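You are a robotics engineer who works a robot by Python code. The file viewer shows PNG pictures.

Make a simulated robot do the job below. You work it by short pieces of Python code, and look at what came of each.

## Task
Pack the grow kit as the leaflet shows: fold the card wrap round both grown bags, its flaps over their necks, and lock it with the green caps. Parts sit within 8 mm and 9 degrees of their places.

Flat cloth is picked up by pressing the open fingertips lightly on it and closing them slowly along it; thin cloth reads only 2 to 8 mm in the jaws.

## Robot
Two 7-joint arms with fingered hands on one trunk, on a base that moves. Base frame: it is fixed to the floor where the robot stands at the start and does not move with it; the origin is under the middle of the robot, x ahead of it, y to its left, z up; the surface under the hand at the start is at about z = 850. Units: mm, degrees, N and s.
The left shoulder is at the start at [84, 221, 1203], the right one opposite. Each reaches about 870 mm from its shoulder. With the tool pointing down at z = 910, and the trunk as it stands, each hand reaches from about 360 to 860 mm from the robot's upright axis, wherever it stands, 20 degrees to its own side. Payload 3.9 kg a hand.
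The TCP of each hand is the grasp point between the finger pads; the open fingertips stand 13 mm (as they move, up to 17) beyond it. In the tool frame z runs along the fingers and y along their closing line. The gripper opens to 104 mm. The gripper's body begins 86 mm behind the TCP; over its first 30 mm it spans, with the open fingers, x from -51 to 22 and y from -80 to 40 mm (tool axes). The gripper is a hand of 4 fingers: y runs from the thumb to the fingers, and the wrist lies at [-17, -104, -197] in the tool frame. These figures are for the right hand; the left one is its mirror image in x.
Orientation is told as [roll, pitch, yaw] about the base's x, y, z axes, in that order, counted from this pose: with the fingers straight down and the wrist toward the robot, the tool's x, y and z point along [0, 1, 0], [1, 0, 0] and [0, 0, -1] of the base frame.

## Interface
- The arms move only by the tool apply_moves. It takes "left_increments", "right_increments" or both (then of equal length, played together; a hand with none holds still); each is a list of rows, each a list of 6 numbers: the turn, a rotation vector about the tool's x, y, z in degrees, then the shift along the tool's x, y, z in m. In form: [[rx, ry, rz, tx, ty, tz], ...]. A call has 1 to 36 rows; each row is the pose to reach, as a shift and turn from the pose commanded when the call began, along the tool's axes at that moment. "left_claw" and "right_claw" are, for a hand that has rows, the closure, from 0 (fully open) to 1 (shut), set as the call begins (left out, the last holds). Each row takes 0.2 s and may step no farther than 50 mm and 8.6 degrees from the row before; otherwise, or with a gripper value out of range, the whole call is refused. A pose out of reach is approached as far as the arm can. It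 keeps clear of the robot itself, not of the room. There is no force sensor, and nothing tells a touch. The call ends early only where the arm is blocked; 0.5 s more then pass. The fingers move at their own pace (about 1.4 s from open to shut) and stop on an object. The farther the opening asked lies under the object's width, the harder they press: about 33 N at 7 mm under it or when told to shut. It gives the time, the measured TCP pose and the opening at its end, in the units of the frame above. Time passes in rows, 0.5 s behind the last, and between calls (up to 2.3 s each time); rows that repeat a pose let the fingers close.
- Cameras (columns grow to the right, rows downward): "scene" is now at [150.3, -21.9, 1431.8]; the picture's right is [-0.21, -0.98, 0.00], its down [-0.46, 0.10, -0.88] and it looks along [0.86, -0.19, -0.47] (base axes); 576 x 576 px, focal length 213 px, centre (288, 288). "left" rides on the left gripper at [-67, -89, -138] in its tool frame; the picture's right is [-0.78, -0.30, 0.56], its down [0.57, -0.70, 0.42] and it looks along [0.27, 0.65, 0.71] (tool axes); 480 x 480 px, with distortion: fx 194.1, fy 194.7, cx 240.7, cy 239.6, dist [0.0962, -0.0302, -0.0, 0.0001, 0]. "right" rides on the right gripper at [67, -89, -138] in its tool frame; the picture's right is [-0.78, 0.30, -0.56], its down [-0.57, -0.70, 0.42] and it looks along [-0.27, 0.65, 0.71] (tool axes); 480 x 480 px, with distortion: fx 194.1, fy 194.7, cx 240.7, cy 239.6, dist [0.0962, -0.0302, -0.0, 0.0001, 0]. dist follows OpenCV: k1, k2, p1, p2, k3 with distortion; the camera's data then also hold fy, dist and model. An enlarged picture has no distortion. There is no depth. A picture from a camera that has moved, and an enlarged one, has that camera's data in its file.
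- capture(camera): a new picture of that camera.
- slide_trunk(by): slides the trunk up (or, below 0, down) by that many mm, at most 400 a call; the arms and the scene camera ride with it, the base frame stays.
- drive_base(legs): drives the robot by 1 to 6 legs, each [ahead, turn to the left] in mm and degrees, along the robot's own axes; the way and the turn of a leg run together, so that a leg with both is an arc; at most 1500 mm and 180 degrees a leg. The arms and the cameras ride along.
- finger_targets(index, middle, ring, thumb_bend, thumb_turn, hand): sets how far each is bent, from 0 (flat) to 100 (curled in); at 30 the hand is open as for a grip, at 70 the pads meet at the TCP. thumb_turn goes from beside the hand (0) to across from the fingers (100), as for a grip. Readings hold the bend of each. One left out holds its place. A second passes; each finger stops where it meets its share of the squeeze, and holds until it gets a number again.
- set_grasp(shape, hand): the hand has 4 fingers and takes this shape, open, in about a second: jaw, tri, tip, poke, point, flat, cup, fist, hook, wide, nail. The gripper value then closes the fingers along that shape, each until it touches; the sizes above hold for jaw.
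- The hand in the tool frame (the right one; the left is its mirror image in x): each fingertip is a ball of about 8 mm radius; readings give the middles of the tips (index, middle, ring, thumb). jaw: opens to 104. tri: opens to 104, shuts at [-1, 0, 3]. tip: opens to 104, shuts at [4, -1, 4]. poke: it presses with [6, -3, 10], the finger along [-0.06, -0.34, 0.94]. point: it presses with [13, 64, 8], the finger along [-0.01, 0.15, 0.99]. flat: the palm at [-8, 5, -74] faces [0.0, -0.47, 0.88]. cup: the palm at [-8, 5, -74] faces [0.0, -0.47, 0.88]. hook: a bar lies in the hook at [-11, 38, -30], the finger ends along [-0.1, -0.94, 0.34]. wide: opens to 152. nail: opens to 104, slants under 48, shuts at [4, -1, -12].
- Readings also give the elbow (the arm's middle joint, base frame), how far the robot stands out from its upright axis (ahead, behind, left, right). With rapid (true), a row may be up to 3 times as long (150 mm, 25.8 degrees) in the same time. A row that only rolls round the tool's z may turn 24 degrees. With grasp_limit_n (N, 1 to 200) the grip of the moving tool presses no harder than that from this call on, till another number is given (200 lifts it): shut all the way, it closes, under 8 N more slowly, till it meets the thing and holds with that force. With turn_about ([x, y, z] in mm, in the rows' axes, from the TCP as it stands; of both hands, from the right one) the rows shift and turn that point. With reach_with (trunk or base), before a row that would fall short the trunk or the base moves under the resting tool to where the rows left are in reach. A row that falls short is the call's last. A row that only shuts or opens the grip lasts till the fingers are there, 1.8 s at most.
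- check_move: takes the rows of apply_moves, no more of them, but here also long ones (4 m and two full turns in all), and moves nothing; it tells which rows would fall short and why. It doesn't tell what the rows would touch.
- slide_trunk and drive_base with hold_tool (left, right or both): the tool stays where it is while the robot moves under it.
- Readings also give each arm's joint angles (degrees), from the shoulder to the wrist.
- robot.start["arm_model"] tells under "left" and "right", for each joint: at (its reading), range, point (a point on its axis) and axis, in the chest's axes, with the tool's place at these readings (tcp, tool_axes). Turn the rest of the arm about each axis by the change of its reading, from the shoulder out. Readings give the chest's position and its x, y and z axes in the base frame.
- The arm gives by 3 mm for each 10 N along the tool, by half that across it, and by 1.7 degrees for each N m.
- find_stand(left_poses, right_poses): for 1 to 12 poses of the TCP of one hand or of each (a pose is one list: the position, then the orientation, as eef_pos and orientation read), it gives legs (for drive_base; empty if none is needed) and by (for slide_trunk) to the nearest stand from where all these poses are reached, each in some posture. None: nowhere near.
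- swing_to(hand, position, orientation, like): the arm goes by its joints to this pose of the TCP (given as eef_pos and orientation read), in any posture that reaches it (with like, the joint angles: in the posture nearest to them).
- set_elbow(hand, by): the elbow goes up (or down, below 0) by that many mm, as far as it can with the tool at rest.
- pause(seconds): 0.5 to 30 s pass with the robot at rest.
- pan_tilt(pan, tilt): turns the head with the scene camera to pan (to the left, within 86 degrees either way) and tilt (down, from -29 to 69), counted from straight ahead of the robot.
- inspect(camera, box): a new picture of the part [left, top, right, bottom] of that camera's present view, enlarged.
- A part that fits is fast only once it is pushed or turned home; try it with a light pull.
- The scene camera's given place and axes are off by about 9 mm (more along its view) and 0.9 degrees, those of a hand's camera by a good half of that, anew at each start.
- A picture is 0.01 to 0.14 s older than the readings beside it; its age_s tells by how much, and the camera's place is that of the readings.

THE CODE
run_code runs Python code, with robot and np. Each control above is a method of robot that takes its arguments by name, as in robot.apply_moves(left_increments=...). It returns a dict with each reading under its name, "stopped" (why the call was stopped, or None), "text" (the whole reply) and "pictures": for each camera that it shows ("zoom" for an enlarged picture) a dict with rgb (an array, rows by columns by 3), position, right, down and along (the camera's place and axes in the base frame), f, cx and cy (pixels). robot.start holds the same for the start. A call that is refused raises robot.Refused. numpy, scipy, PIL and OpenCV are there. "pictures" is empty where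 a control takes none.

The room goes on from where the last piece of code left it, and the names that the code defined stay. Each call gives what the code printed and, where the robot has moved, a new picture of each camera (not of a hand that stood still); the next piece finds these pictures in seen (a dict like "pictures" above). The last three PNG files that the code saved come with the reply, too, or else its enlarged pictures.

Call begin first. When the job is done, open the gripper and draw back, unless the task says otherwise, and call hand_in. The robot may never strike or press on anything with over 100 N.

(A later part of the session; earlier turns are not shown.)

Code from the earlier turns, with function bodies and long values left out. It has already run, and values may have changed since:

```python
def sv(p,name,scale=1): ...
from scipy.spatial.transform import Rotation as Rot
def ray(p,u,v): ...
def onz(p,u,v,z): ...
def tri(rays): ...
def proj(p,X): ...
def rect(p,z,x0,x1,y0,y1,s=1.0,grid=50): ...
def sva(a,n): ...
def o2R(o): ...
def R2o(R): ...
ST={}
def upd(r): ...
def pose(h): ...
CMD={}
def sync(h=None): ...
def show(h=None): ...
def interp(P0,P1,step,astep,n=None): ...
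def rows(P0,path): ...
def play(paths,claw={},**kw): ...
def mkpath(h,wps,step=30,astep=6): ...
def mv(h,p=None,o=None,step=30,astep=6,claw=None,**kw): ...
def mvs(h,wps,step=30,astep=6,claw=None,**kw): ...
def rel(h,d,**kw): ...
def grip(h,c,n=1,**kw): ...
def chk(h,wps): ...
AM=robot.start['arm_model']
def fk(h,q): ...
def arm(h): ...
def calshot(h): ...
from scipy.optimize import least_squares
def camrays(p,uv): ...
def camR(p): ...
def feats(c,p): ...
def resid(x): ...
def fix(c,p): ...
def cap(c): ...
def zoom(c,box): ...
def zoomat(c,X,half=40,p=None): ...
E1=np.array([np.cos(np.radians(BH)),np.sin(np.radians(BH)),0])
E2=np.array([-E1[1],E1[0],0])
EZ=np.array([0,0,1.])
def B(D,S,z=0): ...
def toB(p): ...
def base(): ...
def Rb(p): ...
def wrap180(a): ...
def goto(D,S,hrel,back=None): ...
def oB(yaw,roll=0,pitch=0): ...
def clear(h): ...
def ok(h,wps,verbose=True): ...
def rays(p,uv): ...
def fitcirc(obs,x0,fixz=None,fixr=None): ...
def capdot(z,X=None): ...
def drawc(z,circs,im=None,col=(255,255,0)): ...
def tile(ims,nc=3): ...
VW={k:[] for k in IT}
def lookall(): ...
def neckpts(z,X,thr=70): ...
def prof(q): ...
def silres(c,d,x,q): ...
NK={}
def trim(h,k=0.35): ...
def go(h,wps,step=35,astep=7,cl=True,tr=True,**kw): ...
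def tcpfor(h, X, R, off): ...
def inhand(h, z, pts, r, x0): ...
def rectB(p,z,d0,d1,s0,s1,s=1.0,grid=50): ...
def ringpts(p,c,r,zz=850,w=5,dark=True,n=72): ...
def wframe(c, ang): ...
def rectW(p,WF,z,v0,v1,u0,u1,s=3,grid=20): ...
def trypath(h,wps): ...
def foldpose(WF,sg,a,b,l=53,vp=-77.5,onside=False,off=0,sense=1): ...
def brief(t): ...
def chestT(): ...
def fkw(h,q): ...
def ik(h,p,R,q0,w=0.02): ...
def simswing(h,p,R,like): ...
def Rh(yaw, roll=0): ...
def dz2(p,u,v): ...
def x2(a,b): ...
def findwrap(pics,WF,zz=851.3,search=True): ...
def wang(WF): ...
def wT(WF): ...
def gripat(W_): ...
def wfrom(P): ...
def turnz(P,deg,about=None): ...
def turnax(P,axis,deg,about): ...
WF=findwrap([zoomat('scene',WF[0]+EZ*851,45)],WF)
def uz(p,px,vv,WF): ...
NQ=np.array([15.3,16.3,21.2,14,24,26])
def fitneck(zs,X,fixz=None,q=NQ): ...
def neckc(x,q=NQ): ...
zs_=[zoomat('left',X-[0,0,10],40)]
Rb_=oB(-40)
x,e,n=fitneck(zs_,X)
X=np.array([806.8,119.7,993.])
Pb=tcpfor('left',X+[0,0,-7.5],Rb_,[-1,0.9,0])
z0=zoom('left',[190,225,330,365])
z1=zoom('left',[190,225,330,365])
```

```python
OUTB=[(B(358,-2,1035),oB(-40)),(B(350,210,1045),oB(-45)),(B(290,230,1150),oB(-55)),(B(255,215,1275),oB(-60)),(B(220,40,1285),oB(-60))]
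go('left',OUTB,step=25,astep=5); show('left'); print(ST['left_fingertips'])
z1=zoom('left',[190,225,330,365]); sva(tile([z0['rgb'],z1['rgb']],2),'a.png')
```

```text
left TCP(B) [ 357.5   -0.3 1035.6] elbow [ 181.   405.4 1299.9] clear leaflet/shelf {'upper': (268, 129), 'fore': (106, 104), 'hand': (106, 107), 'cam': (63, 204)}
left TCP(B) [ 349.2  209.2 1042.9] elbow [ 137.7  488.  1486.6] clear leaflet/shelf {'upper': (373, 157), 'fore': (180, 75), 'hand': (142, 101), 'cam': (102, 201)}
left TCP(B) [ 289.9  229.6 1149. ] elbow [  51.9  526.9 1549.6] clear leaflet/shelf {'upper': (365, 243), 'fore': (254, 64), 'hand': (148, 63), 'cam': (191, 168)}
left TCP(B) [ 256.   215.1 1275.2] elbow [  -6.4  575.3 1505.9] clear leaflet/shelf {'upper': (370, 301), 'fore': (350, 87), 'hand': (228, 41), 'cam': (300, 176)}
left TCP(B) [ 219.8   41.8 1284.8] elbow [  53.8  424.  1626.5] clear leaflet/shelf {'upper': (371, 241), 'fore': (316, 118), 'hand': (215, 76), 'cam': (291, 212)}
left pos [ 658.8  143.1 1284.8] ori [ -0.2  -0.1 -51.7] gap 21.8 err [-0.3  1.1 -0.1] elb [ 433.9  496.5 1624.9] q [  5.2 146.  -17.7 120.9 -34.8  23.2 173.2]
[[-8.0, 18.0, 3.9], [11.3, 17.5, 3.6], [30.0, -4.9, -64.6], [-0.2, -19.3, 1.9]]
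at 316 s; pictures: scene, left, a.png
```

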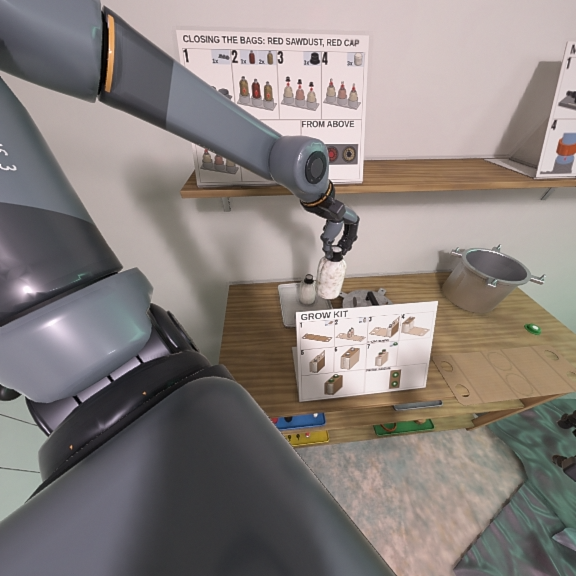

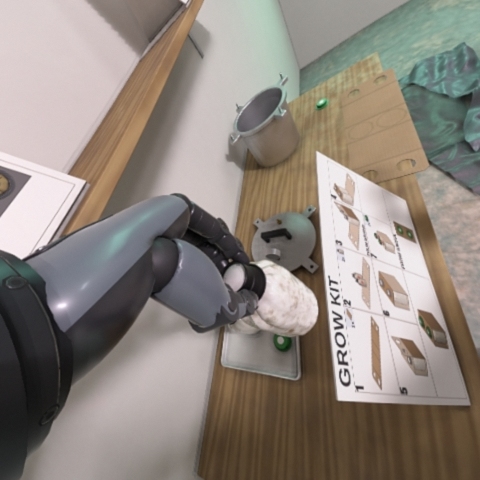

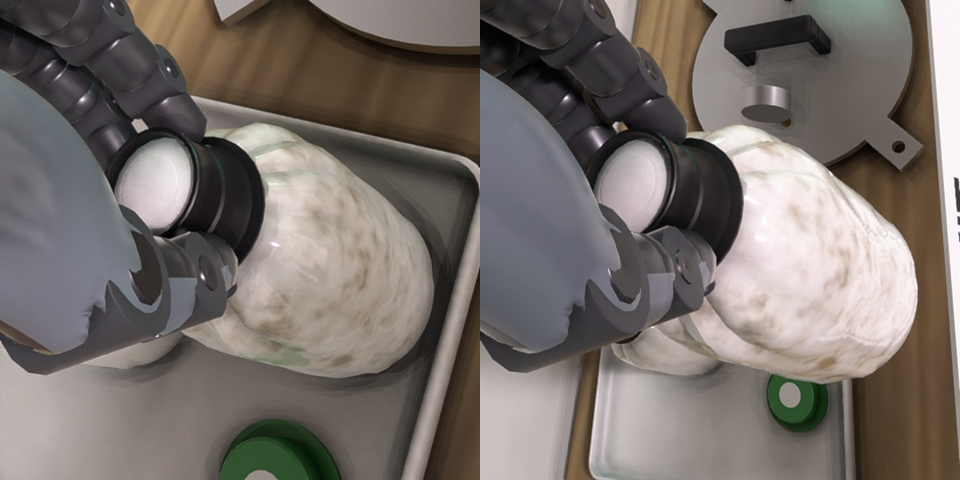

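```python
r=upd(robot.set_elbow(hand='left',by=-280)); show('left'); clear('left'); print([l for l in r['text'].split('\n') if not l.startswith(('left_','right_'))])
```

```text
left pos [ 658.7  142.8 1285. ] ori [ -0.2  -0.1 -51.8] gap 21.8 err [-0.4  0.8  0.1] elb [ 433.9  496.5 1624.9] q [  5.3 146.  -17.7 120.9 -34.8  23.2 173.2]
left TCP(B) [ 219.6   41.5 1285. ] elbow [  53.4  423.8 1626.6] clear leaflet/shelf {'upper': (371, 241), 'fore': (316, 119), 'hand': (216, 76), 'cam': (291, 212)}
['t: 316.5', 'left hand out of reach, approached as far as the arm can: row 1', 'trunk travel left (down, up): [-842.0, 98.0]', 'robot x, y, heading: [105.8, 262.5, -42.5]', 'stands out: [569.0, 244.0, 460.0, 571.0]', 'chest position: [109.5, 264.2, 1390.0]', 'chest axes: [[0.7356, -0.6774, -0.0005], [0.6774, 0.7356, 0.0001], [0.0003, -0.0004, 1.0]]', 'head pan, tilt: [45.0, 44.9]']
at 317 s; pictures: scene
```

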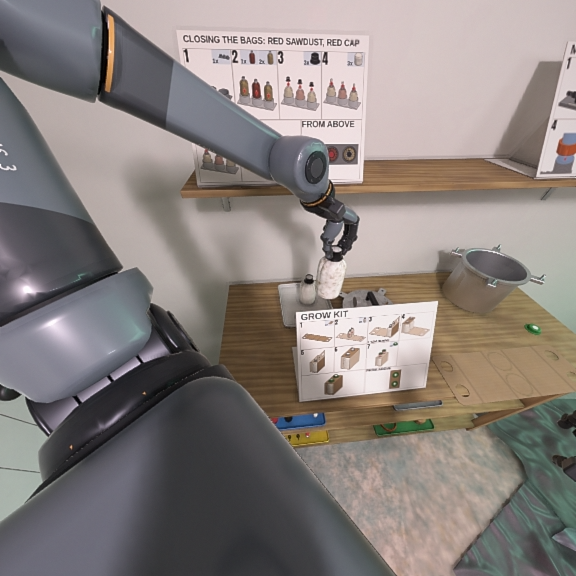

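```python
go('left',[(B(250,205,1278),oB(-60))],step=20,astep=5); show('left')
```

```text
left TCP(B) [ 249.4  205.7 1277.4] elbow [  -3.9  564.  1528.3] clear leaflet/shelf {'upper': (366, 298), 'fore': (347, 90), 'hand': (226, 47), 'cam': (300, 182)}
left pos [ 663.3  309.6 1277.4] ori [ -0.1   0.1 -51.4] gap 21.8 err [-0.5  0.4 -0.4] elb [ 358.6  625.2 1529.3] q [ 69.8 146.6 -83.4 127.1 -53.7  41.5 157.3]
at 319 s; pictures: scene, left
```

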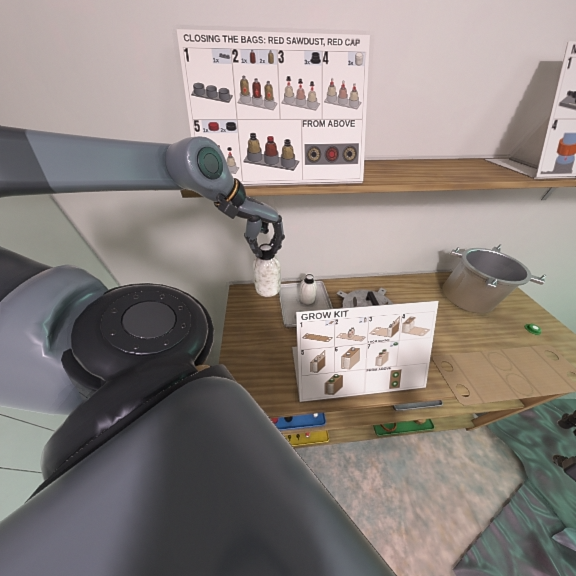

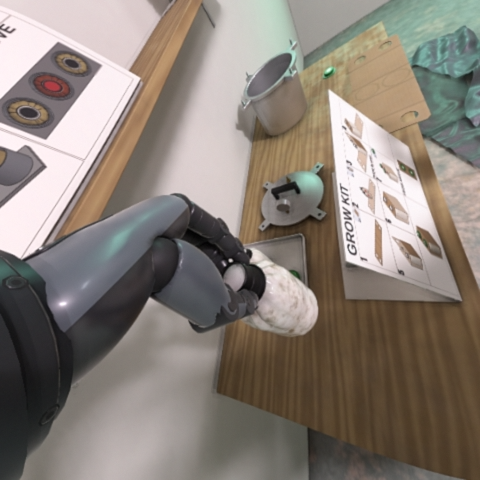

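```python
for w in [(B(280,225,1160),oB(-55)),(B(340,200,1055),oB(-45))]:
    go('left',[w],step=20,astep=5); show('left')
```

```text
left TCP(B) [ 278.5  226.1 1162.6] elbow [  38.5  551.3 1520.6] clear leaflet/shelf {'upper': (366, 256), 'fore': (260, 70), 'hand': (149, 66), 'cam': (201, 171)}
left pos [ 689.   334.2 1162.6] ori [ -0.3   0.1 -46.4] gap 22.3 err [-1.1  0.6  1.7] elb [ 399.8  621.9 1521.7] q [  65.6  137.7 -100.7  123.4  -58.9   21.8  154.2]
left TCP(B) [ 341.9  199.3 1056.2] elbow [ 139.8  470.1 1503.4] clear leaflet/shelf {'upper': (376, 155), 'fore': (174, 73), 'hand': (133, 94), 'cam': (99, 194)}
left pos [ 755.7  317.3 1056.2] ori [  0.1   0.2 -36.3] gap 22.3 err [ 1.3 -0.2  0.8] elb [ 514.2  555.9 1505.8] q [-19.5 118.6 -29.  104.6 -57.8   2.4 173.6]
at 323 s; pictures: scene, left
```

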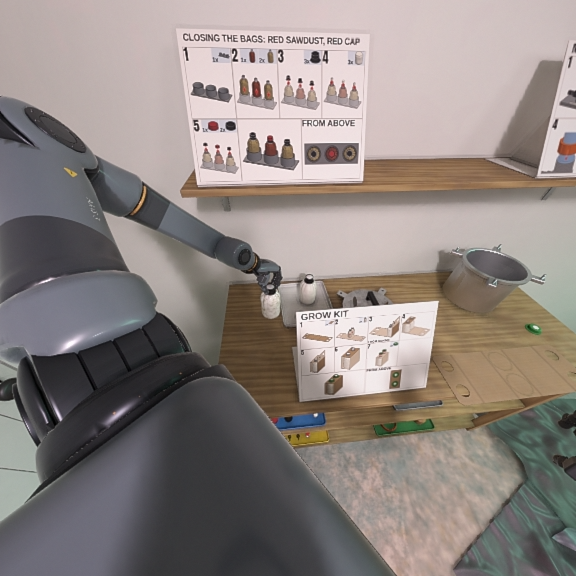

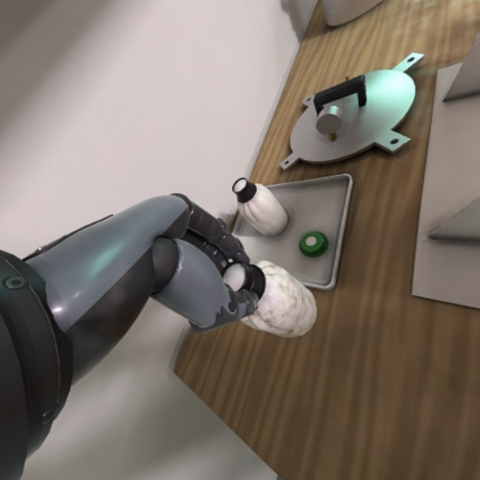

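```python
def simswing(h,p,R,like):
    q1,e=ik(h,p,R,np.array(like,float)); q0=np.array(ST[h+'_joint angles']); print('q1',q1,round(e,2))
    for t in np.linspace(0,1,7):
        pts,tt,Rq=fkw(h,q0+(q1-q0)*t); print('tcp',toB(tt),'tilt',round(np.degrees(np.arccos(-Rq[2,2])),1),'wrist',toB(pts[5]),'elbow',toB(pts[3]))
    return q1
q1=simswing('left',*CMD['left'],[-15,112,-29,104,50,-10,62])
```

```text
q1 [  9.4 116.3 -60.9 116.6   0.9  -8.7 109. ] 0.14
tcp [ 342.7  199.6 1054.8] tilt 0.2 wrist [ 280.7  284.4 1251.7] elbow [ 139.8  470.1 1503.4]
tcp [ 340.6  192.5 1059.5] tilt 1.0 wrist [ 279.2  282.1 1254.4] elbow [ 138.3  473.5 1502.6]
tcp [ 340.5  188.1 1063.1] tilt 1.8 wrist [ 278.6  280.8 1256.4] elbow [ 137.   476.9 1501.5]
tcp [ 341.5  186.6 1064.9] tilt 2.2 wrist [ 278.6  280.5 1257.3] elbow [ 135.9  480.  1500.1]
tcp [ 342.5  188.2 1064.4] tilt 2.1 wrist [ 278.9  281.1 1257. ] elbow [ 135.   482.8 1498.4]
tcp [ 342.7  192.7 1061.3] tilt 1.3 wrist [ 279.1  282.7 1255.3] elbow [ 134.2  485.5 1496.5]
tcp [ 340.7  199.7 1055.4] tilt 0.1 wrist [ 278.9  285.1 1252.1] elbow [ 133.7  487.8 1494.3]
at 323 s; pictures: none, as the robot has not moved
```

```python
def swing(h,p,R,like):
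    r=upd(robot.swing_to(hand=h,position=[float(x) for x in p],orientation=[float(x) for x in R2o(R)],like=[float(x) for x in like])); CMD[h]=(np.array(p,float),R); trim(h); return r
swing('left',*CMD['left'],q1); show('left'); clear('left')
r=upd(robot.set_elbow(hand='left',by=-260)); trim('left'); show('left'); clear('left')
```

```text
left pos [ 753.9  317.1 1056. ] ori [ -0.4   0.2 -36.7] gap 22.6 err [-0.3 -0.3  0.4] elb [ 505.5  565.5 1492.8] q [  3.7 117.9 -49.7 106.6 -60.5   5.4 173.6]
left TCP(B) [ 340.1  199.4 1056. ] elbow [ 131.9  483.3 1492. ] clear leaflet/shelf {'upper': (363, 163), 'fore': (177, 76), 'hand': (133, 94), 'cam': (100, 194)}
left pos [ 753.9  316.8 1056.1] ori [  0.2   0.3 -36.3] gap 22.6 err [-0.2 -0.4  0.3] elb [ 507.7  555.8 1500.9] q [ -9.3 120.3 -39.3 107.4 -50.1   2.1 165.9]
left TCP(B) [ 340.   199.1 1056.1] elbow [ 133.1  473.4 1501.1] clear leaflet/shelf {'upper': (367, 161), 'fore': (175, 75), 'hand': (132, 94), 'cam': (97, 195)}
at 328 s; pictures: scene
```

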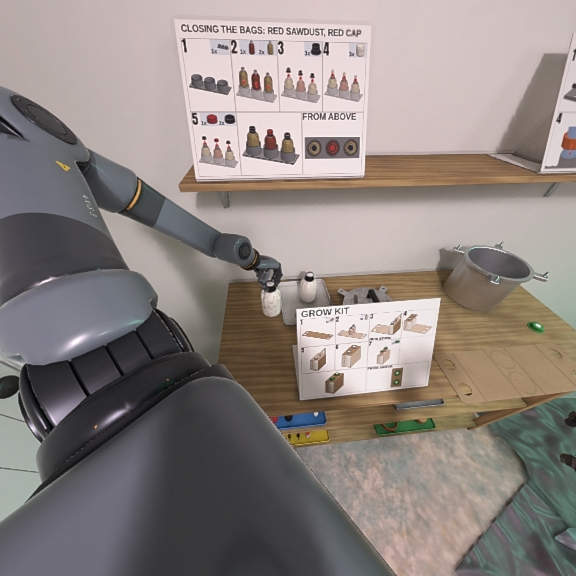

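```python
print(ST['chest position'])
for like in ([5,85,-30,112,50,-35,55],[0,65,-15,112,45,-55,40]):
    q1=simswing('left',*CMD['left'],like)
```

```text
[109.1, 266.5, 1375.5]
q1 [ 19.  117.7 -68.8 119.7  11.5 -10.   98.1] 0.11
tcp [ 340.6  200.6 1056.2] tilt 0.2 wrist [ 278.9  285.7 1253. ] elbow [ 133.1  473.4 1501.1]
tcp [ 340.4  192.3 1062.1] tilt 1.3 wrist [ 278.3  283.  1256.3] elbow [ 131.6  477.3 1499.6]
tcp [ 341.8  187.2 1066.4] tilt 2.4 wrist [ 278.4  281.3 1258.5] elbow [ 130.4  480.9 1497.8]
tcp [ 343.8  185.7 1068.3] tilt 2.8 wrist [ 278.9  280.8 1259.5] elbow [ 129.3  484.3 1495.7]
tcp [ 345.   187.5 1067.3] tilt 2.6 wrist [ 279.5  281.3 1258.9] elbow [ 128.5  487.4 1493.4]
tcp [ 344.2  192.3 1063.1] tilt 1.6 wrist [ 279.7  282.7 1256.7] elbow [ 127.9  490.1 1490.8]
tcp [ 340.3  199.4 1055.8] tilt 0.2 wrist [ 279.1  284.7 1252.7] elbow [ 127.6  492.5 1488.1]
q1 [-30.5  62.7  13.9 122.6  47.7 -53.6  25.5] 0.01
tcp [ 340.6  200.6 1056.2] tilt 0.2 wrist [ 278.9  285.7 1253. ] elbow [ 133.1  473.4 1501.1]
tcp [ 338.3  123.1 1074.6] tilt 12.0 wrist [ 267.7  248.5 1245.1] elbow [ 142.7  488.7 1458.4]
tcp [ 354.1   87.6 1098.1] tilt 20.0 wrist [ 262.9  226.9 1246.7] elbow [ 143.   504.3 1415.2]
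tcp [ 375.4   90.8 1108.6] tilt 21.9 wrist [ 264.6  221.3 1251.7] elbow [ 134.3  519.8 1372.9]
tcp [ 385.8  120.5 1099.8] tilt 17.7 wrist [ 270.3  230.7 1255.7] elbow [ 116.9  534.5 1332.8]
tcp [ 374.3  160.9 1077.9] tilt 9.3 wrist [ 276.3  252.8 1256.1] elbow [  91.4  547.7 1296.2]
tcp [ 340.3  199.5 1055.8] tilt 0.2 wrist [ 279.   284.8 1252.6] elbow [  58.8  558.5 1263.9]
at 328 s; pictures: none, as the robot has not moved
```

```python
def track(h,wps,q0=None):
    q=np.array(ST[h+'_joint angles']) if q0 is None else q0; out=[]
    for p,R in mkpath(h,wps,15,4):
        q,e=ik(h,p,R,q,w=0.05); out.append((q,e))
    return out
for nm,w in [('yaw+30',(B(340,200,1055),oB(-15))),('yaw-30',(B(340,200,1055),oB(-75))),('out',(B(420,200,1055),oB(-45))),('up',(B(320,200,1120),oB(-45))),('right',(B(340,110,1055),oB(-45))),('left',(B(340,290,1055),oB(-45)))]:
    o=track('left',[w]); print(nm,o[len(o)//2][0],o[-1][0],round(max(e for _,e in o),1))
```

```text
yaw+30 [-36.1 140.3 -23.5 114.3 -22.3 -14.4 172. ] [-39.3 147.  -21.7 118.9  -3.3 -20.2 169.3] 0.1
yaw-30 [ 41.7 115.2 -91.1 109.7 -10.    9.6 101.1] [ 43.4 113.6 -92.3 105.6  -7.3  18.8  89.5] 0.5
out [ -7.8 109.7 -33.4  94.5 -56.1  13.1 164.9] [ -3.5 103.9 -33.2  87.9 -59.3  18.8 163.3] 0.0
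up [  7.9 126.5 -54.  113.9 -46.9   3.9 164.2] [ 15.  130.8 -59.1 117.5 -45.2   5.9 163.3] 0.1
right [-46.9 131.   -2.7 103.1 -40.2  -2.2 169.4] [-53.  136.7   3.3 101.  -36.7  -3.1 171.6] 0.1
left [  54.   122.  -106.2  111.7  -36.6    2.9  138.1] [  74.1  127.9 -127.4  111.   -32.4    6.1  125.6] 0.5
at 328 s; pictures: none, as the robot has not moved
```

```python
for yaw in (-75,-55,-35,-20):
    go('left',[(B(335,210,1055),oB(yaw))],step=20,astep=4); show('left')
```

```text
left TCP(B) [ 335.6  210.8 1055.2] elbow [ 128.4  501.8 1471.1] clear leaflet/shelf {'upper': (357, 166), 'fore': (217, 53), 'hand': (133, 77), 'cam': (152, 187)}
left pos [ 747.7  327.7 1055.2] ori [  0.2   0.  -66.3] gap 22.6 err [0.3 0.6 0.1] elb [ 499.   584.1 1470.2] q [  53.6  115.5 -103.6  107.    -6.9   18.8   87. ]
left TCP(B) [ 334.7  208.4 1055.7] elbow [ 121.6  503.8 1481.7] clear leaflet/shelf {'upper': (357, 173), 'fore': (192, 74), 'hand': (132, 90), 'cam': (118, 196)}
left pos [ 747.2  325.2 1055.7] ori [ -0.2   0.  -46.4] gap 22.6 err [-0.  -1.   0.5] elb [ 489.8  586.8 1482.4] q [ 43.  117.8 -94.  114.  -11.1   2.7 108.2]
left TCP(B) [ 335.7  210.5 1054.9] elbow [ 123.5  489.3 1498. ] clear leaflet/shelf {'upper': (360, 171), 'fore': (165, 91), 'hand': (130, 106), 'cam': (89, 200)}
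left pos [ 747.9  327.4 1054.9] ori [  0.   -0.1 -26. ] gap 22.6 err [ 0.4  0.4 -0.1] elb [ 497.1  568.6 1497.6] q [ 14.5 119.9 -66.1 122.9   7.  -17.1 111.9]
left TCP(B) [ 334.5  209.  1053.6] elbow [ 128.3  488.1 1491.2] clear leaflet/shelf {'upper': (360, 166), 'fore': (145, 102), 'hand': (121, 117), 'cam': (75, 198)}
left pos [ 746.9  325.7 1053.6] ori [ -0.2   0.  -11.7] gap 22.6 err [-0.2 -0.7 -0.9] elb [ 501.6  569.3 1491.8] q [ 13.7 118.2 -62.5 127.7  19.1 -31.7 113.1]
at 335 s; pictures: scene, left
```

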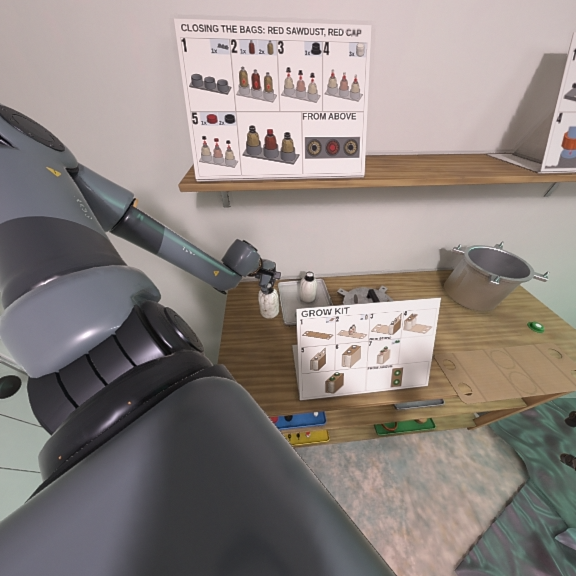

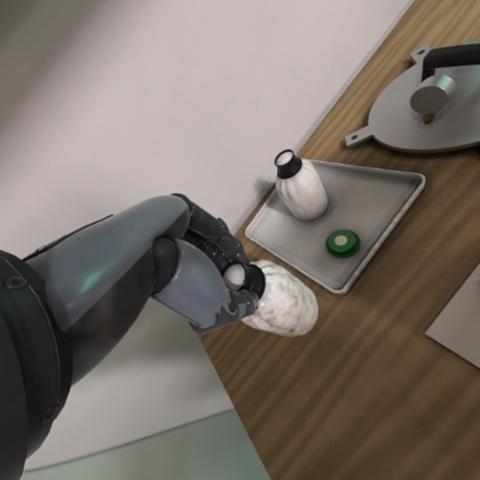

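```python
r=upd(robot.set_elbow(hand='left',by=-230)); trim('left'); show('left'); clear('left')
go('left',[(B(320,220,1070),oB(-45))],step=20,astep=5); show('left')
```

```text
left pos [ 747.7  326.1 1054.8] ori [ -0.3   0.1 -11.2] gap 22.7 err [ 0.4 -0.2  0.2] elb [ 487.1  599.1 1458.2] q [  97.5  118.4 -144.7  127.1   19.3  -37.7   99.7]
left TCP(B) [ 335.3  209.3 1054.8] elbow [ 119.   515.4 1456.8] clear leaflet/shelf {'upper': (366, 175), 'fore': (145, 108), 'hand': (122, 117), 'cam': (77, 196)}
left TCP(B) [ 321.2  221.5 1070.9] elbow [  91.1  532.4 1476.4] clear leaflet/shelf {'upper': (358, 203), 'fore': (190, 92), 'hand': (130, 96), 'cam': (118, 195)}
left pos [ 731.9  336.1 1070.9] ori [ -0.1   0.  -36.3] gap 22.7 err [0.6 1.1 0.6] elb [ 456.6  606.9 1476.7] q [  72.6  124.9 -120.1  128.8   28.2  -16.4   70.6]
at 339 s; pictures: scene, left
```

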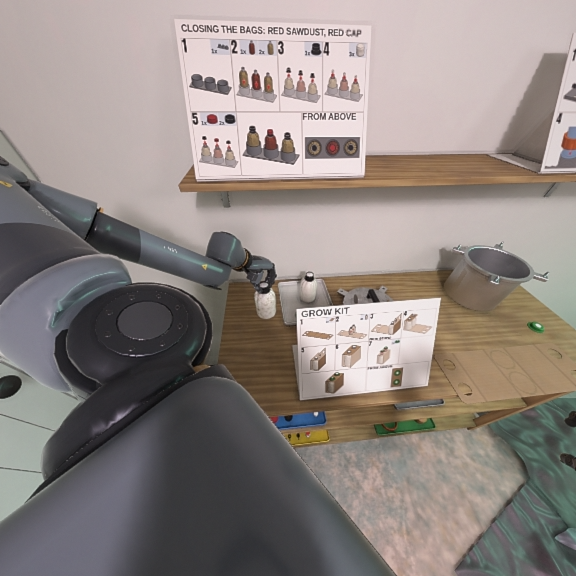

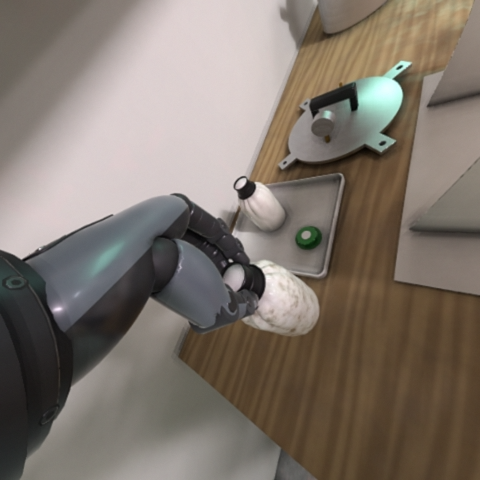

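```python
def ikfix(h,p,R,q0,j,val):
    lo,hi=np.array(AM[h]['range']).T; q0=np.clip(np.array(q0,float),lo+.5,hi-.5)
    def f(q):
        _,t,Rq=fkw(h,q); return np.r_[t-p,np.degrees(Rot.from_matrix(R.T@Rq).as_rotvec())*3,(q[j]-val)*1.0,0.01*(q-q0)]
    s=least_squares(f,q0,bounds=(lo,hi)); return s.x,np.linalg.norm(s.fun[:7])
def simq(h,q1):
    q0=np.array(ST[h+'_joint angles']); print('q1',q1)
    for t in np.linspace(0,1,6):
        pts,tt,Rq=fkw(h,q0+(q1-q0)*t); print('  tcp',toB(tt),'tilt',round(np.degrees(np.arccos(-Rq[2,2])),1),'wrist',toB(pts[5]),'elbow',toB(pts[3]))
for tgt in (B(320,220,1070),B(330,200,1075)):
  for val in (85,70):
    q1,e=ikfix('left',tgt,oB(-45),[0,val,-20,120,50,-45,45],1,val); print(e); simq('left',q1)
```

```text
0.01620533793310396
q1 [-60.7  85.   27.8 126.6  47.7 -32.6  45.5]
  tcp [ 320.2  221.8 1070. ] tilt 0.1 wrist [ 257.9  307.3 1266.5] elbow [  91.1  532.4 1476.4]
  tcp [ 313.5  184.5 1059.3] tilt 6.1 wrist [ 257.8  259.7 1261.9] elbow [ 124.7  500.4 1478.9]
  tcp [ 280.   140.6 1036.2] tilt 5.6 wrist [ 241.5  220.7 1240.9] elbow [ 147.4  485.8 1450.2]
  tcp [ 255.2  119.  1025.8] tilt 3.4 wrist [ 229.2  210.6 1227.6] elbow [ 147.5  498.1 1411.6]
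  tcp [ 269.7  140.8 1036.3] tilt 3.7 wrist [ 236.8  239.3 1233.8] elbow [ 121.3  533.1 1387.7]
code66:10: RuntimeWarning: invalid value encountered in arccos
  pts,tt,Rq=fkw(h,q0+(q1-q0)*t); print('  tcp',toB(tt),'tilt',round(np.degrees(np.arccos(-Rq[2,2])),1),'wrist',toB(pts[5]),'elbow',toB(pts[3]))
  tcp [ 320.  220. 1070.] tilt nan wrist [ 258.1  305.7 1266.5] elbow [  74.3  574.8 1398.1]
0.00459240405061317
q1 [-44.7  70.   21.4 127.9  49.9 -46.4  31.4]
  tcp [ 320.2  221.8 1070. ] tilt 0.1 wrist [ 257.9  307.3 1266.5] elbow [  91.1  532.4 1476.4]
  tcp [ 306.6  162.6 1057.3] tilt 7.1 wrist [ 252.   238.7 1259.9] elbow [ 134.5  494.  1469.2]
  tcp [ 263.7  102.3 1036.4] tilt 6.0 wrist [ 227.3  186.  1240. ] elbow [ 160.4  476.3 1425.2]
  tcp [ 237.1   73.5 1032.8] tilt 1.5 wrist [ 213.6  171.2 1232. ] elbow [ 156.3  489.6 1368.2]
  tcp [ 261.1  104.2 1045.4] tilt 2.9 wrist [ 229.6  208.7 1240. ] elbow [ 118.1  530.8 1325.2]
  tcp [ 320.  220. 1070.] tilt nan wrist [ 258.1  305.7 1266.5] elbow [  49.9  584.2 1318.7]
0.010709336087004091
q1 [-50.4  85.   21.8 125.2  49.9 -36.8  43.8]
  tcp [ 320.2  221.8 1070. ] tilt 0.1 wrist [ 257.9  307.3 1266.5] elbow [  91.1  532.4 1476.4]
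  tcp [ 319.9  183.2 1063.9] tilt 6.5 wrist [ 260.7  258.  1265.7] elbow [ 124.6  500.8 1478.5]
  tcp [ 293.6  137.1 1045.5] tilt 6.3 wrist [ 247.6  215.7 1249.2] elbow [ 148.1  484.6 1451.2]
  tcp [ 272.3  111.6 1036.6] tilt 3.1 wrist [ 237.5  200.4 1238.4] elbow [ 151.2  492.9 1412.2]
  tcp [ 284.3  127.4 1045.9] tilt 2.0 wrist [ 245.7  222.8 1243.9] elbow [ 129.7  524.  1382.8]
  tcp [ 330.  200. 1075.] tilt nan wrist [ 268.1  285.7 1271.5] elbow [  86.5  566.  1381.4]
0.0032187537476296942
q1 [-37.4  70.   17.8 126.   49.9 -49.9  31.5]
  tcp [ 320.2  221.8 1070. ] tilt 0.1 wrist [ 257.9  307.3 1266.5] elbow [  91.1  532.4 1476.4]
  tcp [ 313.3  161.5 1061.8] tilt 7.6 wrist [ 254.8  237.1 1263.4] elbow [ 134.5  494.  1469.2]
  tcp [ 277.1   98.6 1045. ] tilt 7.2 wrist [ 232.9  181.2 1247.5] elbow [ 161.5  474.1 1426.7]
  tcp [ 253.2   66.2 1042.8] tilt 2.6 wrist [ 220.6  161.6 1241.9] elbow [ 160.7  483.1 1369.6]
  tcp [ 274.7   91.7 1054.9] tilt 1.2 wrist [ 237.   193.2 1249.9] elbow [ 127.7  519.3 1321.9]
  tcp [ 330.  200. 1075.] tilt nan wrist [ 268.1  285.7 1271.5] elbow [  64.8  570.7 1304.6]
at 339 s; pictures: none, as the robot has not moved
```

```python
upd(robot.slide_trunk(by=60,hold_tool='left')); trim('left'); sync('right'); show('left'); print(ST['chest position'])
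for w in [(B(280,225,1160),oB(-48)),(B(250,205,1280),oB(-50)),(B(215,40,1285),oB(-50))]:
    go('left',[w],step=20,astep=5); show('left')
z1=zoom('left',[190,225,330,365]); sva(tile([z0['rgb'],z1['rgb']],2),'a.png')
```

```text
left pos [ 731.5  335.7 1070.9] ori [  0.    0.  -36.1] gap 22.7 err [0.2 0.5 0.4] elb [ 495.7  589.9 1515. ] q [  88.5  115.5 -145.1  114.8  -14.1  -10.2  112.1]
[109.3, 266.3, 1434.5]
left TCP(B) [ 279.5  224.7 1158.9] elbow [  62.8  536.1 1573.9] clear leaflet/shelf {'upper': (399, 232), 'fore': (251, 83), 'hand': (146, 74), 'cam': (189, 176)}
left pos [ 690.2  332.9 1158.9] ori [  0.2   0.2 -39.3] gap 22.7 err [-0.3 -0.3 -0.7] elb [ 428.5  605.8 1575. ] q [  54.8  132.3 -103.5  138.1   25.4  -13.8   73.6]
left TCP(B) [ 249.8  205.  1280. ] elbow [  -3.   548.2 1601.7] clear leaflet/shelf {'upper': (398, 297), 'fore': (346, 108), 'hand': (228, 47), 'cam': (297, 188)}
left pos [ 663.8  309.  1280. ] ori [ -0.1   0.  -41.4] gap 22.7 err [-0.1  0.   0. ] elb [ 362.6  610.3 1601.6] q [ 57.7 146.7 -80.6 131.2 -60.1  28.4 171.3]
left hand would fall short: row 1 (row 1: joint 2, 7 at its end (1 is at the shoulder); short by 117.0 mm and 1.0 degrees; another posture of the arm reaches the last pose; with reach_with the robot looks for a place from which the rows are in reach)
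Traceback (most recent call last):
  File "code67", line 4, in <module>
    go('left',[w],step=20,astep=5); show('left')
    ~~^^^^^^^^^^^^^^^^^^^^^^^^^^^^
  File "code26", line 6, in go
    assert ok(h,wps)
           ~~^^^^^^^
AssertionError
at 345 s; pictures: scene, right, left
```

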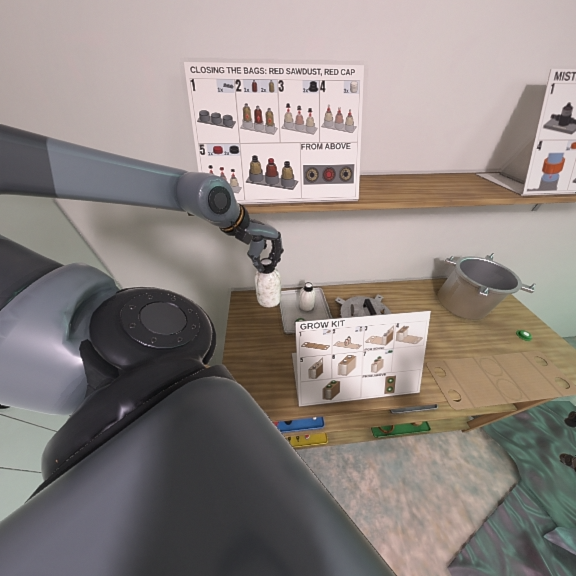

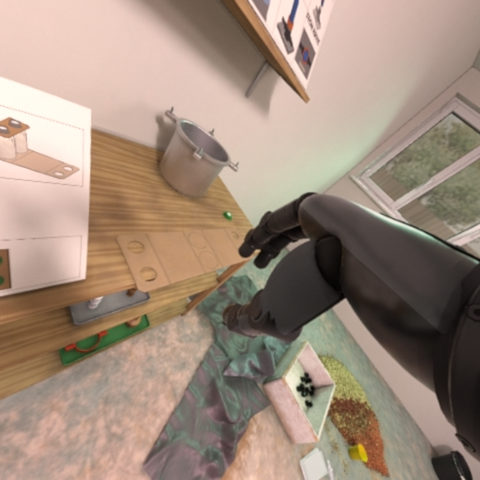

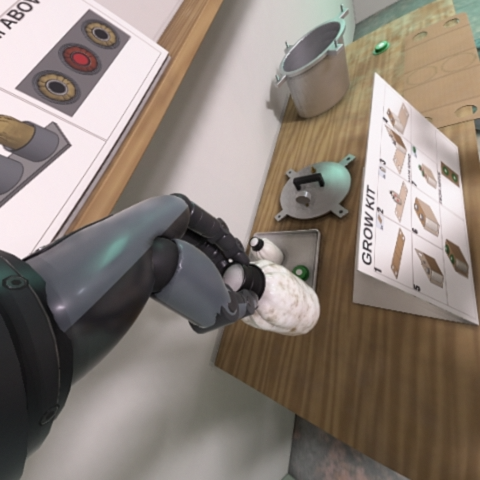

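```python
r=goto(-410,-680,-25,back=False)
upd(robot.pan_tilt(pan=20,tilt=50)); show(); clear('left')
z1=zoom('left',[190,225,330,365]); sva(tile([z0['rgb'],z1['rgb']],2),'a.png')
for tgt in (B(95,-615,1200),B(95,-615,1100)): print(trypath('left',[(tgt,oB(-35))]))
```

```text
[[0.0, -45.053158608944244], [929.003510095029, 0.0], [0.0, 71.25315860894426]] -> base [-401.1 -685.9] -23.799999999999997 stopped None
left pos [ 625.6 -377.3 1278.9] ori [ -0.1   0.  -14.1] gap 22.4 err [ 0.   0.1 -0.2] elb [ 221.9 -245.4 1604.6] q [ 58.5 146.4 -81.2 131.2 -61.2  28.6 172. ]
right pos [  587.  -1025.   1189.9] ori [ -0.2 -15.1 -15.4] gap 46.9 err [-0.3  0.1  0.2] elb [  141.3 -1186.5  1374.5] q [ 10.9  79.6 -37.1 138.9  12.  -60.   77.2]
left TCP(B) [ 108.2 -467.6 1278.9] elbow [-271.9 -277.  1600.8] clear leaflet/shelf {'upper': (520, 528), 'fore': (364, 284), 'hand': (264, 192), 'cam': (384, 329)}
every row is in reach
every row is in reach
at 357 s; pictures: scene, right, left, a.png
```

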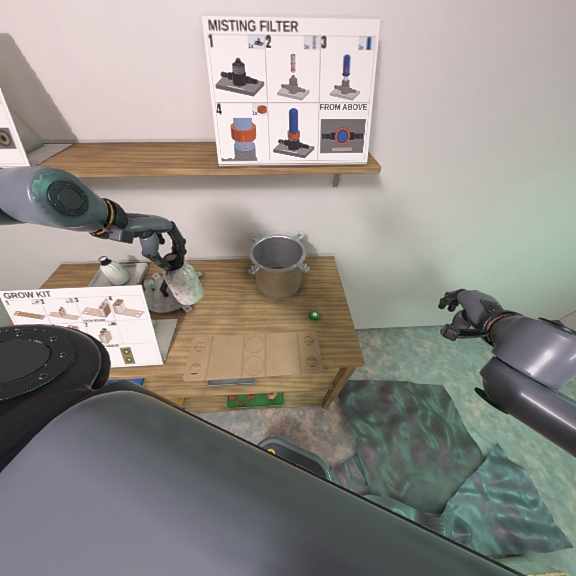

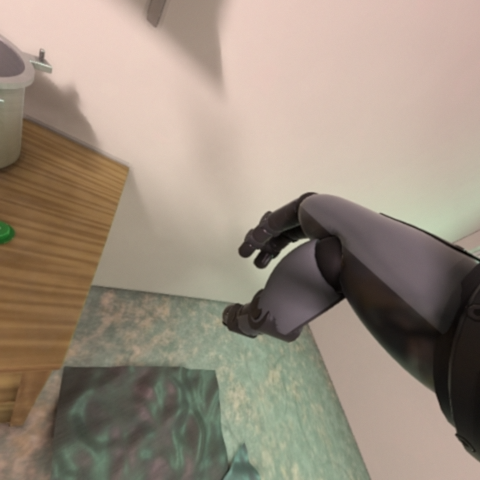

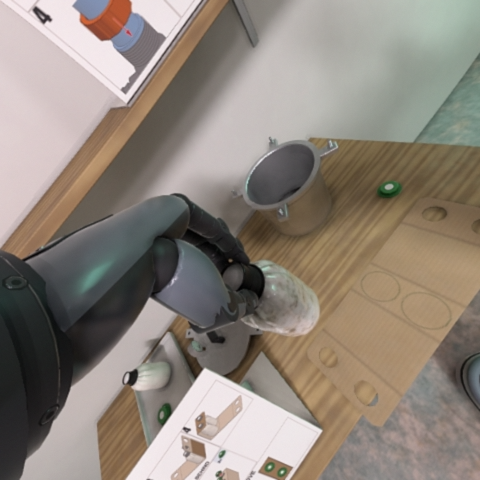

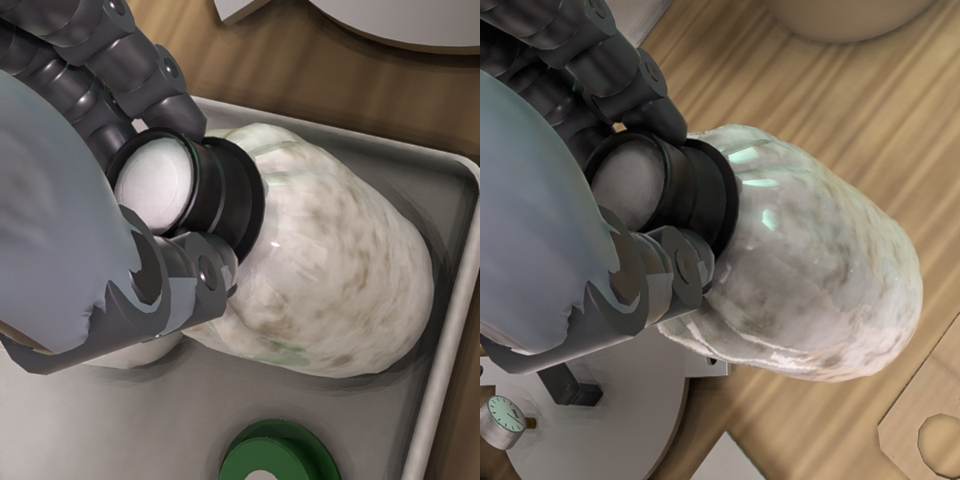

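```python
WF=findwrap([zoomat('scene',WF[0]+EZ*851,40),zoomat('left',WF[0]+EZ*851,65)],WF)
c,u,v=WF; TG=c+41*v
print(trypath('left',[(TG+EZ*1200,oB(-35)),(TG+EZ*1100,oB(-35)),(TG+EZ*980,oB(-35))]))
for zz in (1200,1100):
    go('left',[(TG+EZ*zz,oB(-35))],step=20,astep=4); show('left')
```

```text
wrap centre(B) [  52.8 -610. ] ang rel 0.27 spacing 82.1 err 1.02
left hand would fall short: row 3 (row 3: joint 1, 2 at its end (1 is at the shoulder); short by 67.0 mm and 0.0 degrees; another posture of the arm reaches the last pose; with reach_with th
left TCP(B) [  94.  -610.1 1199. ] elbow [-128.8 -376.7 1665.1] clear leaflet/shelf {'upper': (523, 423), 'fore': (358, 285), 'hand': (318, 219), 'cam': (417, 349)}
left pos [ 633.1 -520.3 1199. ] ori [  0.1   0.2 -26.3] gap 22.4 err [ 0.2 -0.1 -0.7] elb [ 381.4 -325.  1666.9] q [-10.2 146.8 -23.6 136.4 -29.   -5.9 158.1]
left TCP(B) [  94.9 -609.9 1102.3] elbow [ -58.5 -347.7 1579.9] clear leaflet/shelf {'upper': (468, 353), 'fore': (296, 293), 'hand': (280, 264), 'cam': (375, 371)}
left pos [ 634.  -520.  1102.3] ori [ -0.1  -0.4 -26.3] gap 22.4 err [0.8 0.1 1.5] elb [ 444.6 -285.2 1581.2] q [-50.6 134.6   2.6 129.  -18.2 -22.  135.9]
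at 360 s; pictures: scene, left, 529_zoom.png, 531_zoom.png
```

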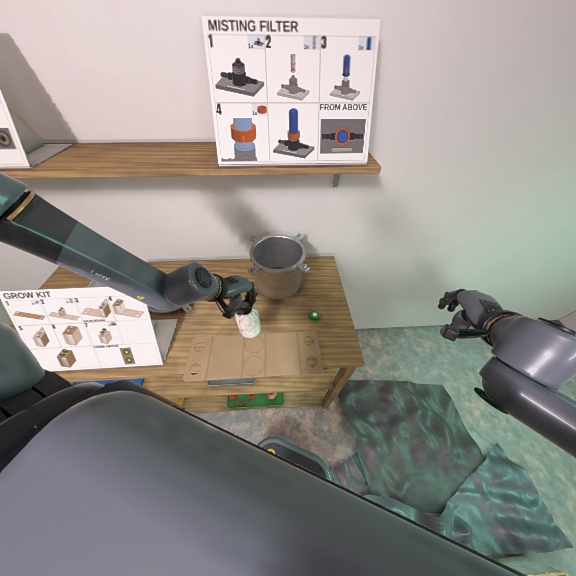

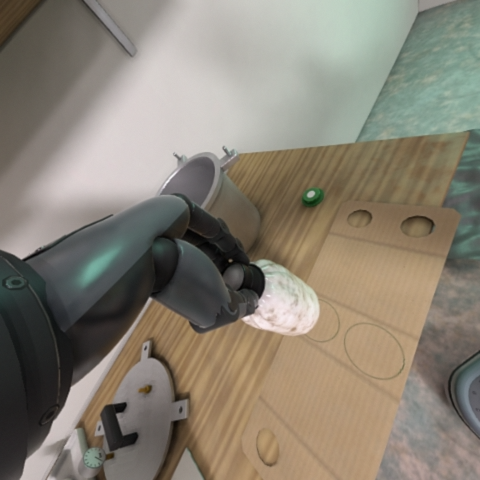

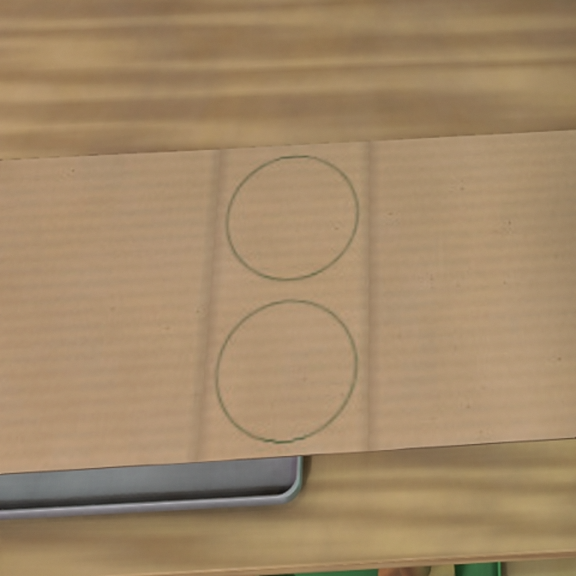

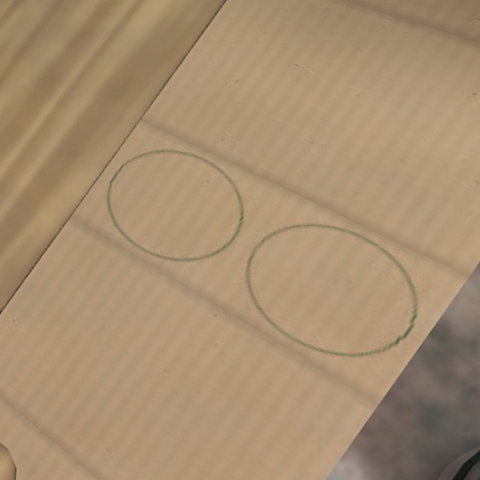

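```python
Pl=CMD['left']; z_before=ST['chest position'][2]
upd(robot.slide_trunk(by=-100)); sync(); show(); print(ST['chest position'][2]-z_before)
W=[(B(40,-860,1050),oB(30,0,-10)),(B(60,-800,1000),oB(60,0,0))]
print(trypath('right',W))
```

```text
left pos [ 634.  -519.6 1003.4] ori [ -0.2  -0.5 -26.3] gap 22.4 err [0. 0. 0.] elb [ 439.6 -282.1 1481.3] q [-49.8 134.2   2.  129.2 -18.  -21.8 135.6]
right pos [  586.8 -1025.6  1091.8] ori [ -0.2 -15.1 -15.4] gap 46.9 err [0. 0. 0.] elb [  140.8 -1188.5  1272.1] q [ 11.   79.6 -37.1 138.9  12.1 -60.   77.2]
-100.5
every row is in reach
at 362 s; pictures: scene, right, left
```

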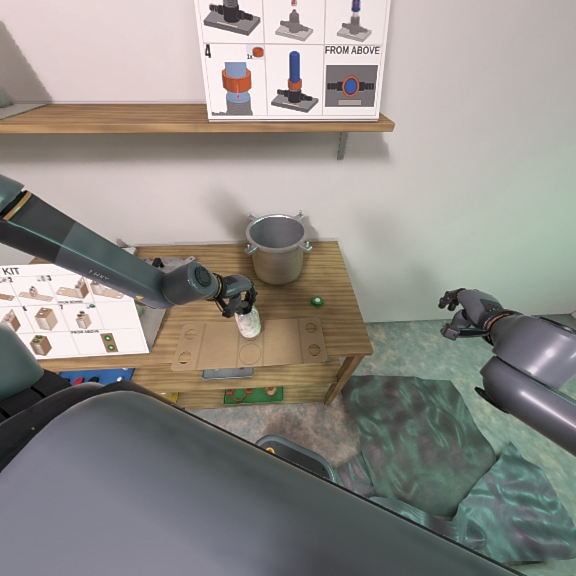

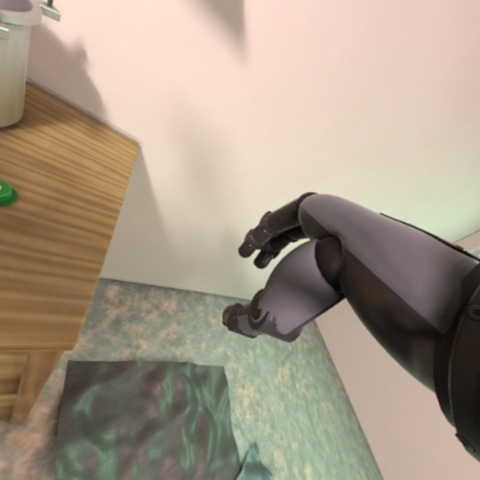

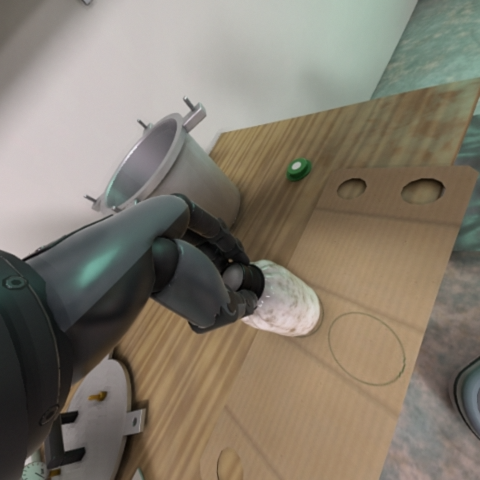

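```python
go('right',[(B(40,-880,1040),oB(30,0,-10)),(B(90,-820,960),oB(65,0,0))],cl=False); show('right')
Xb=np.r_[TG[:2],900]
zs_=[zoomat('right',Xb,70),zoomat('scene',Xb,28),zoomat('left',Xb,60)]
p=pose('left')[0]
sva(tile([drawc(z,[[p[0],p[1],zz,35] for zz in (877,915,950)]) for z in zs_]),'a.png')
```

```text
right pos [ 663.2 -727.4  961.3] ori [-0.1  0.1 74. ] gap 46.9 err [1.5 0.7 0.8] elb [  402.3 -1068.9  1248.1] q [ 63.   35.7 -77.9  96.2  83.1 -43.7 -22.4]
at 366 s; pictures: scene, right, a.png
```

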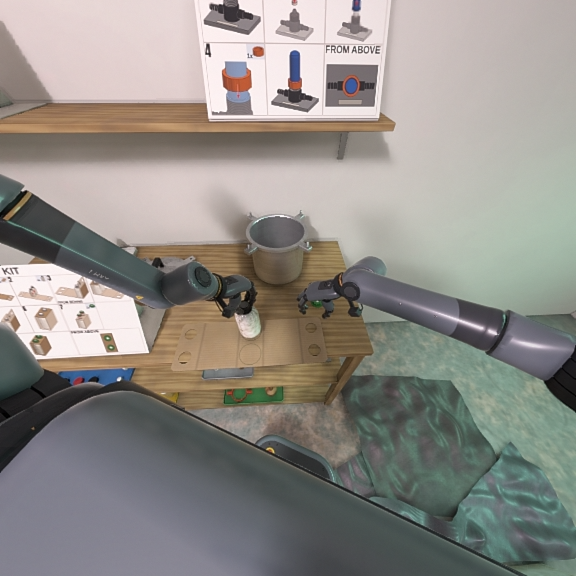

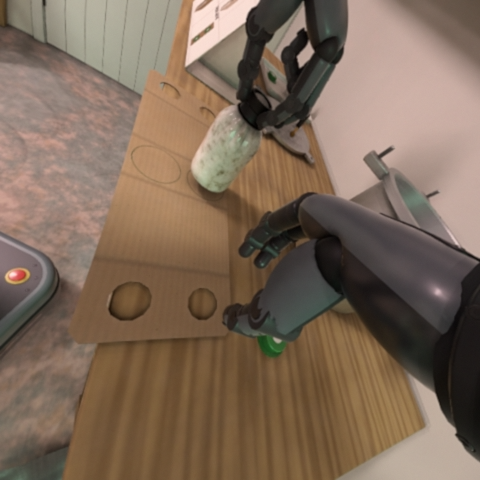

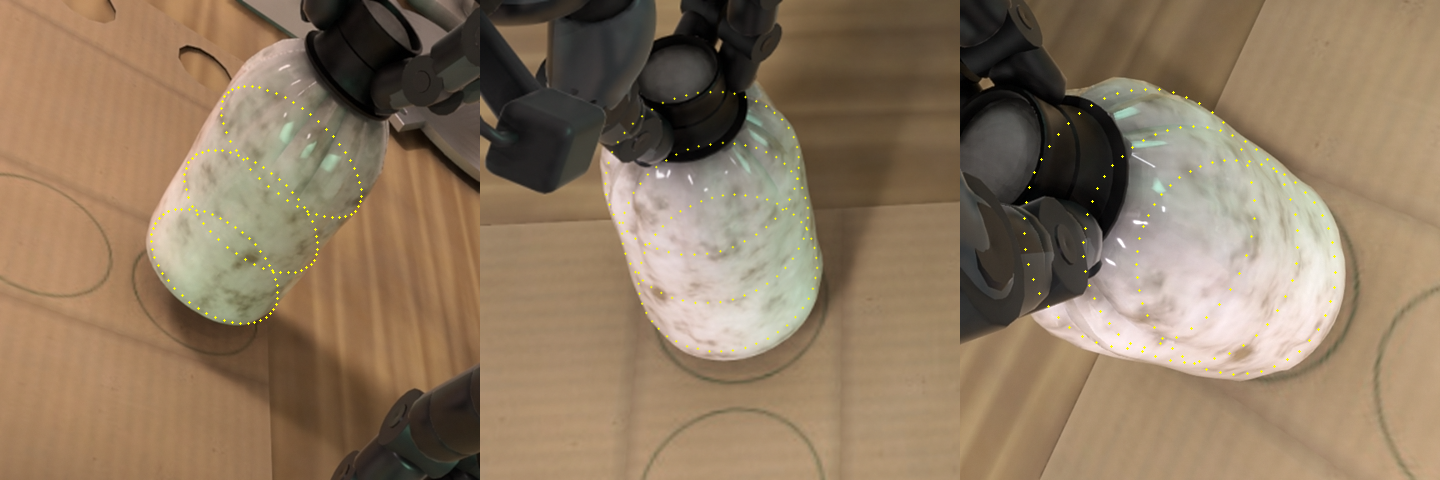

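```python
upd(robot.slide_trunk(by=-12)); sync(); 
Rl=oB(-35); Pp=TG+2.5*E1+0.5*E2
go('left',[(Pp+EZ*989,Rl)],step=4,cl=False); show('left')
mv('left',Pp+EZ*983,None,step=2); show('left')
za=zoomat('right',np.r_[TG[:2],900],70)
grip('left',0.70); grip('left',0.5); show('left')
zb=zoomat('right',np.r_[TG[:2],900],70)
upd(robot.slide_trunk(by=60)); sync()
X=np.r_[TG[:2],991.3]
zs_=[zoomat('right',X-[0,0,10],35),zoomat('left',X-[0,0,10],35),zoomat('scene',X-[0,0,10],24)]
sva(tile([za['rgb'],zb['rgb'],zoomat('scene',np.r_[TG[:2],900],28)['rgb']]+[drawc(z,neckc(X)) for z in zs_]),'a.png')
for z in zs_: 
    x,e,n=fitneck([z],X,fixz=991.3); print(toB(x)-toB(X),e)
```

```text
left pos [ 635.2 -516.4  988. ] ori [  0.4  -0.1 -26.3] gap 22.4 err [-0.   1.8 -0.6] elb [ 442.5 -285.5 1468.9] q [-51.1 134.8   2.8 128.6 -17.9 -22.  135.6]
left pos [ 634.6 -517.8  984.1] ori [  0.3  -0.1 -26.3] gap 20.6 err [-0.6  1.4  1.1] elb [ 446.1 -284.4 1463.9] q [-53.7 135.    4.8 127.8 -18.4 -22.4 136.1]
left pos [ 634.4 -517.9  983.4] ori [  0.3  -0.1 -26.3] gap 50.9 err [-0.8  1.3  0.4] elb [ 446.1 -288.2 1465.4] q [-54.1 135.    5.1 127.6 -18.6 -22.5 136.2]
[0. 0. 0.] 0.0
[-0.6  3.3  0. ] 0.1839744994499597
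[-0.7  2.3  0. ] 0.40624228161765785
at 372 s; pictures: scene, right, left, a.png
```

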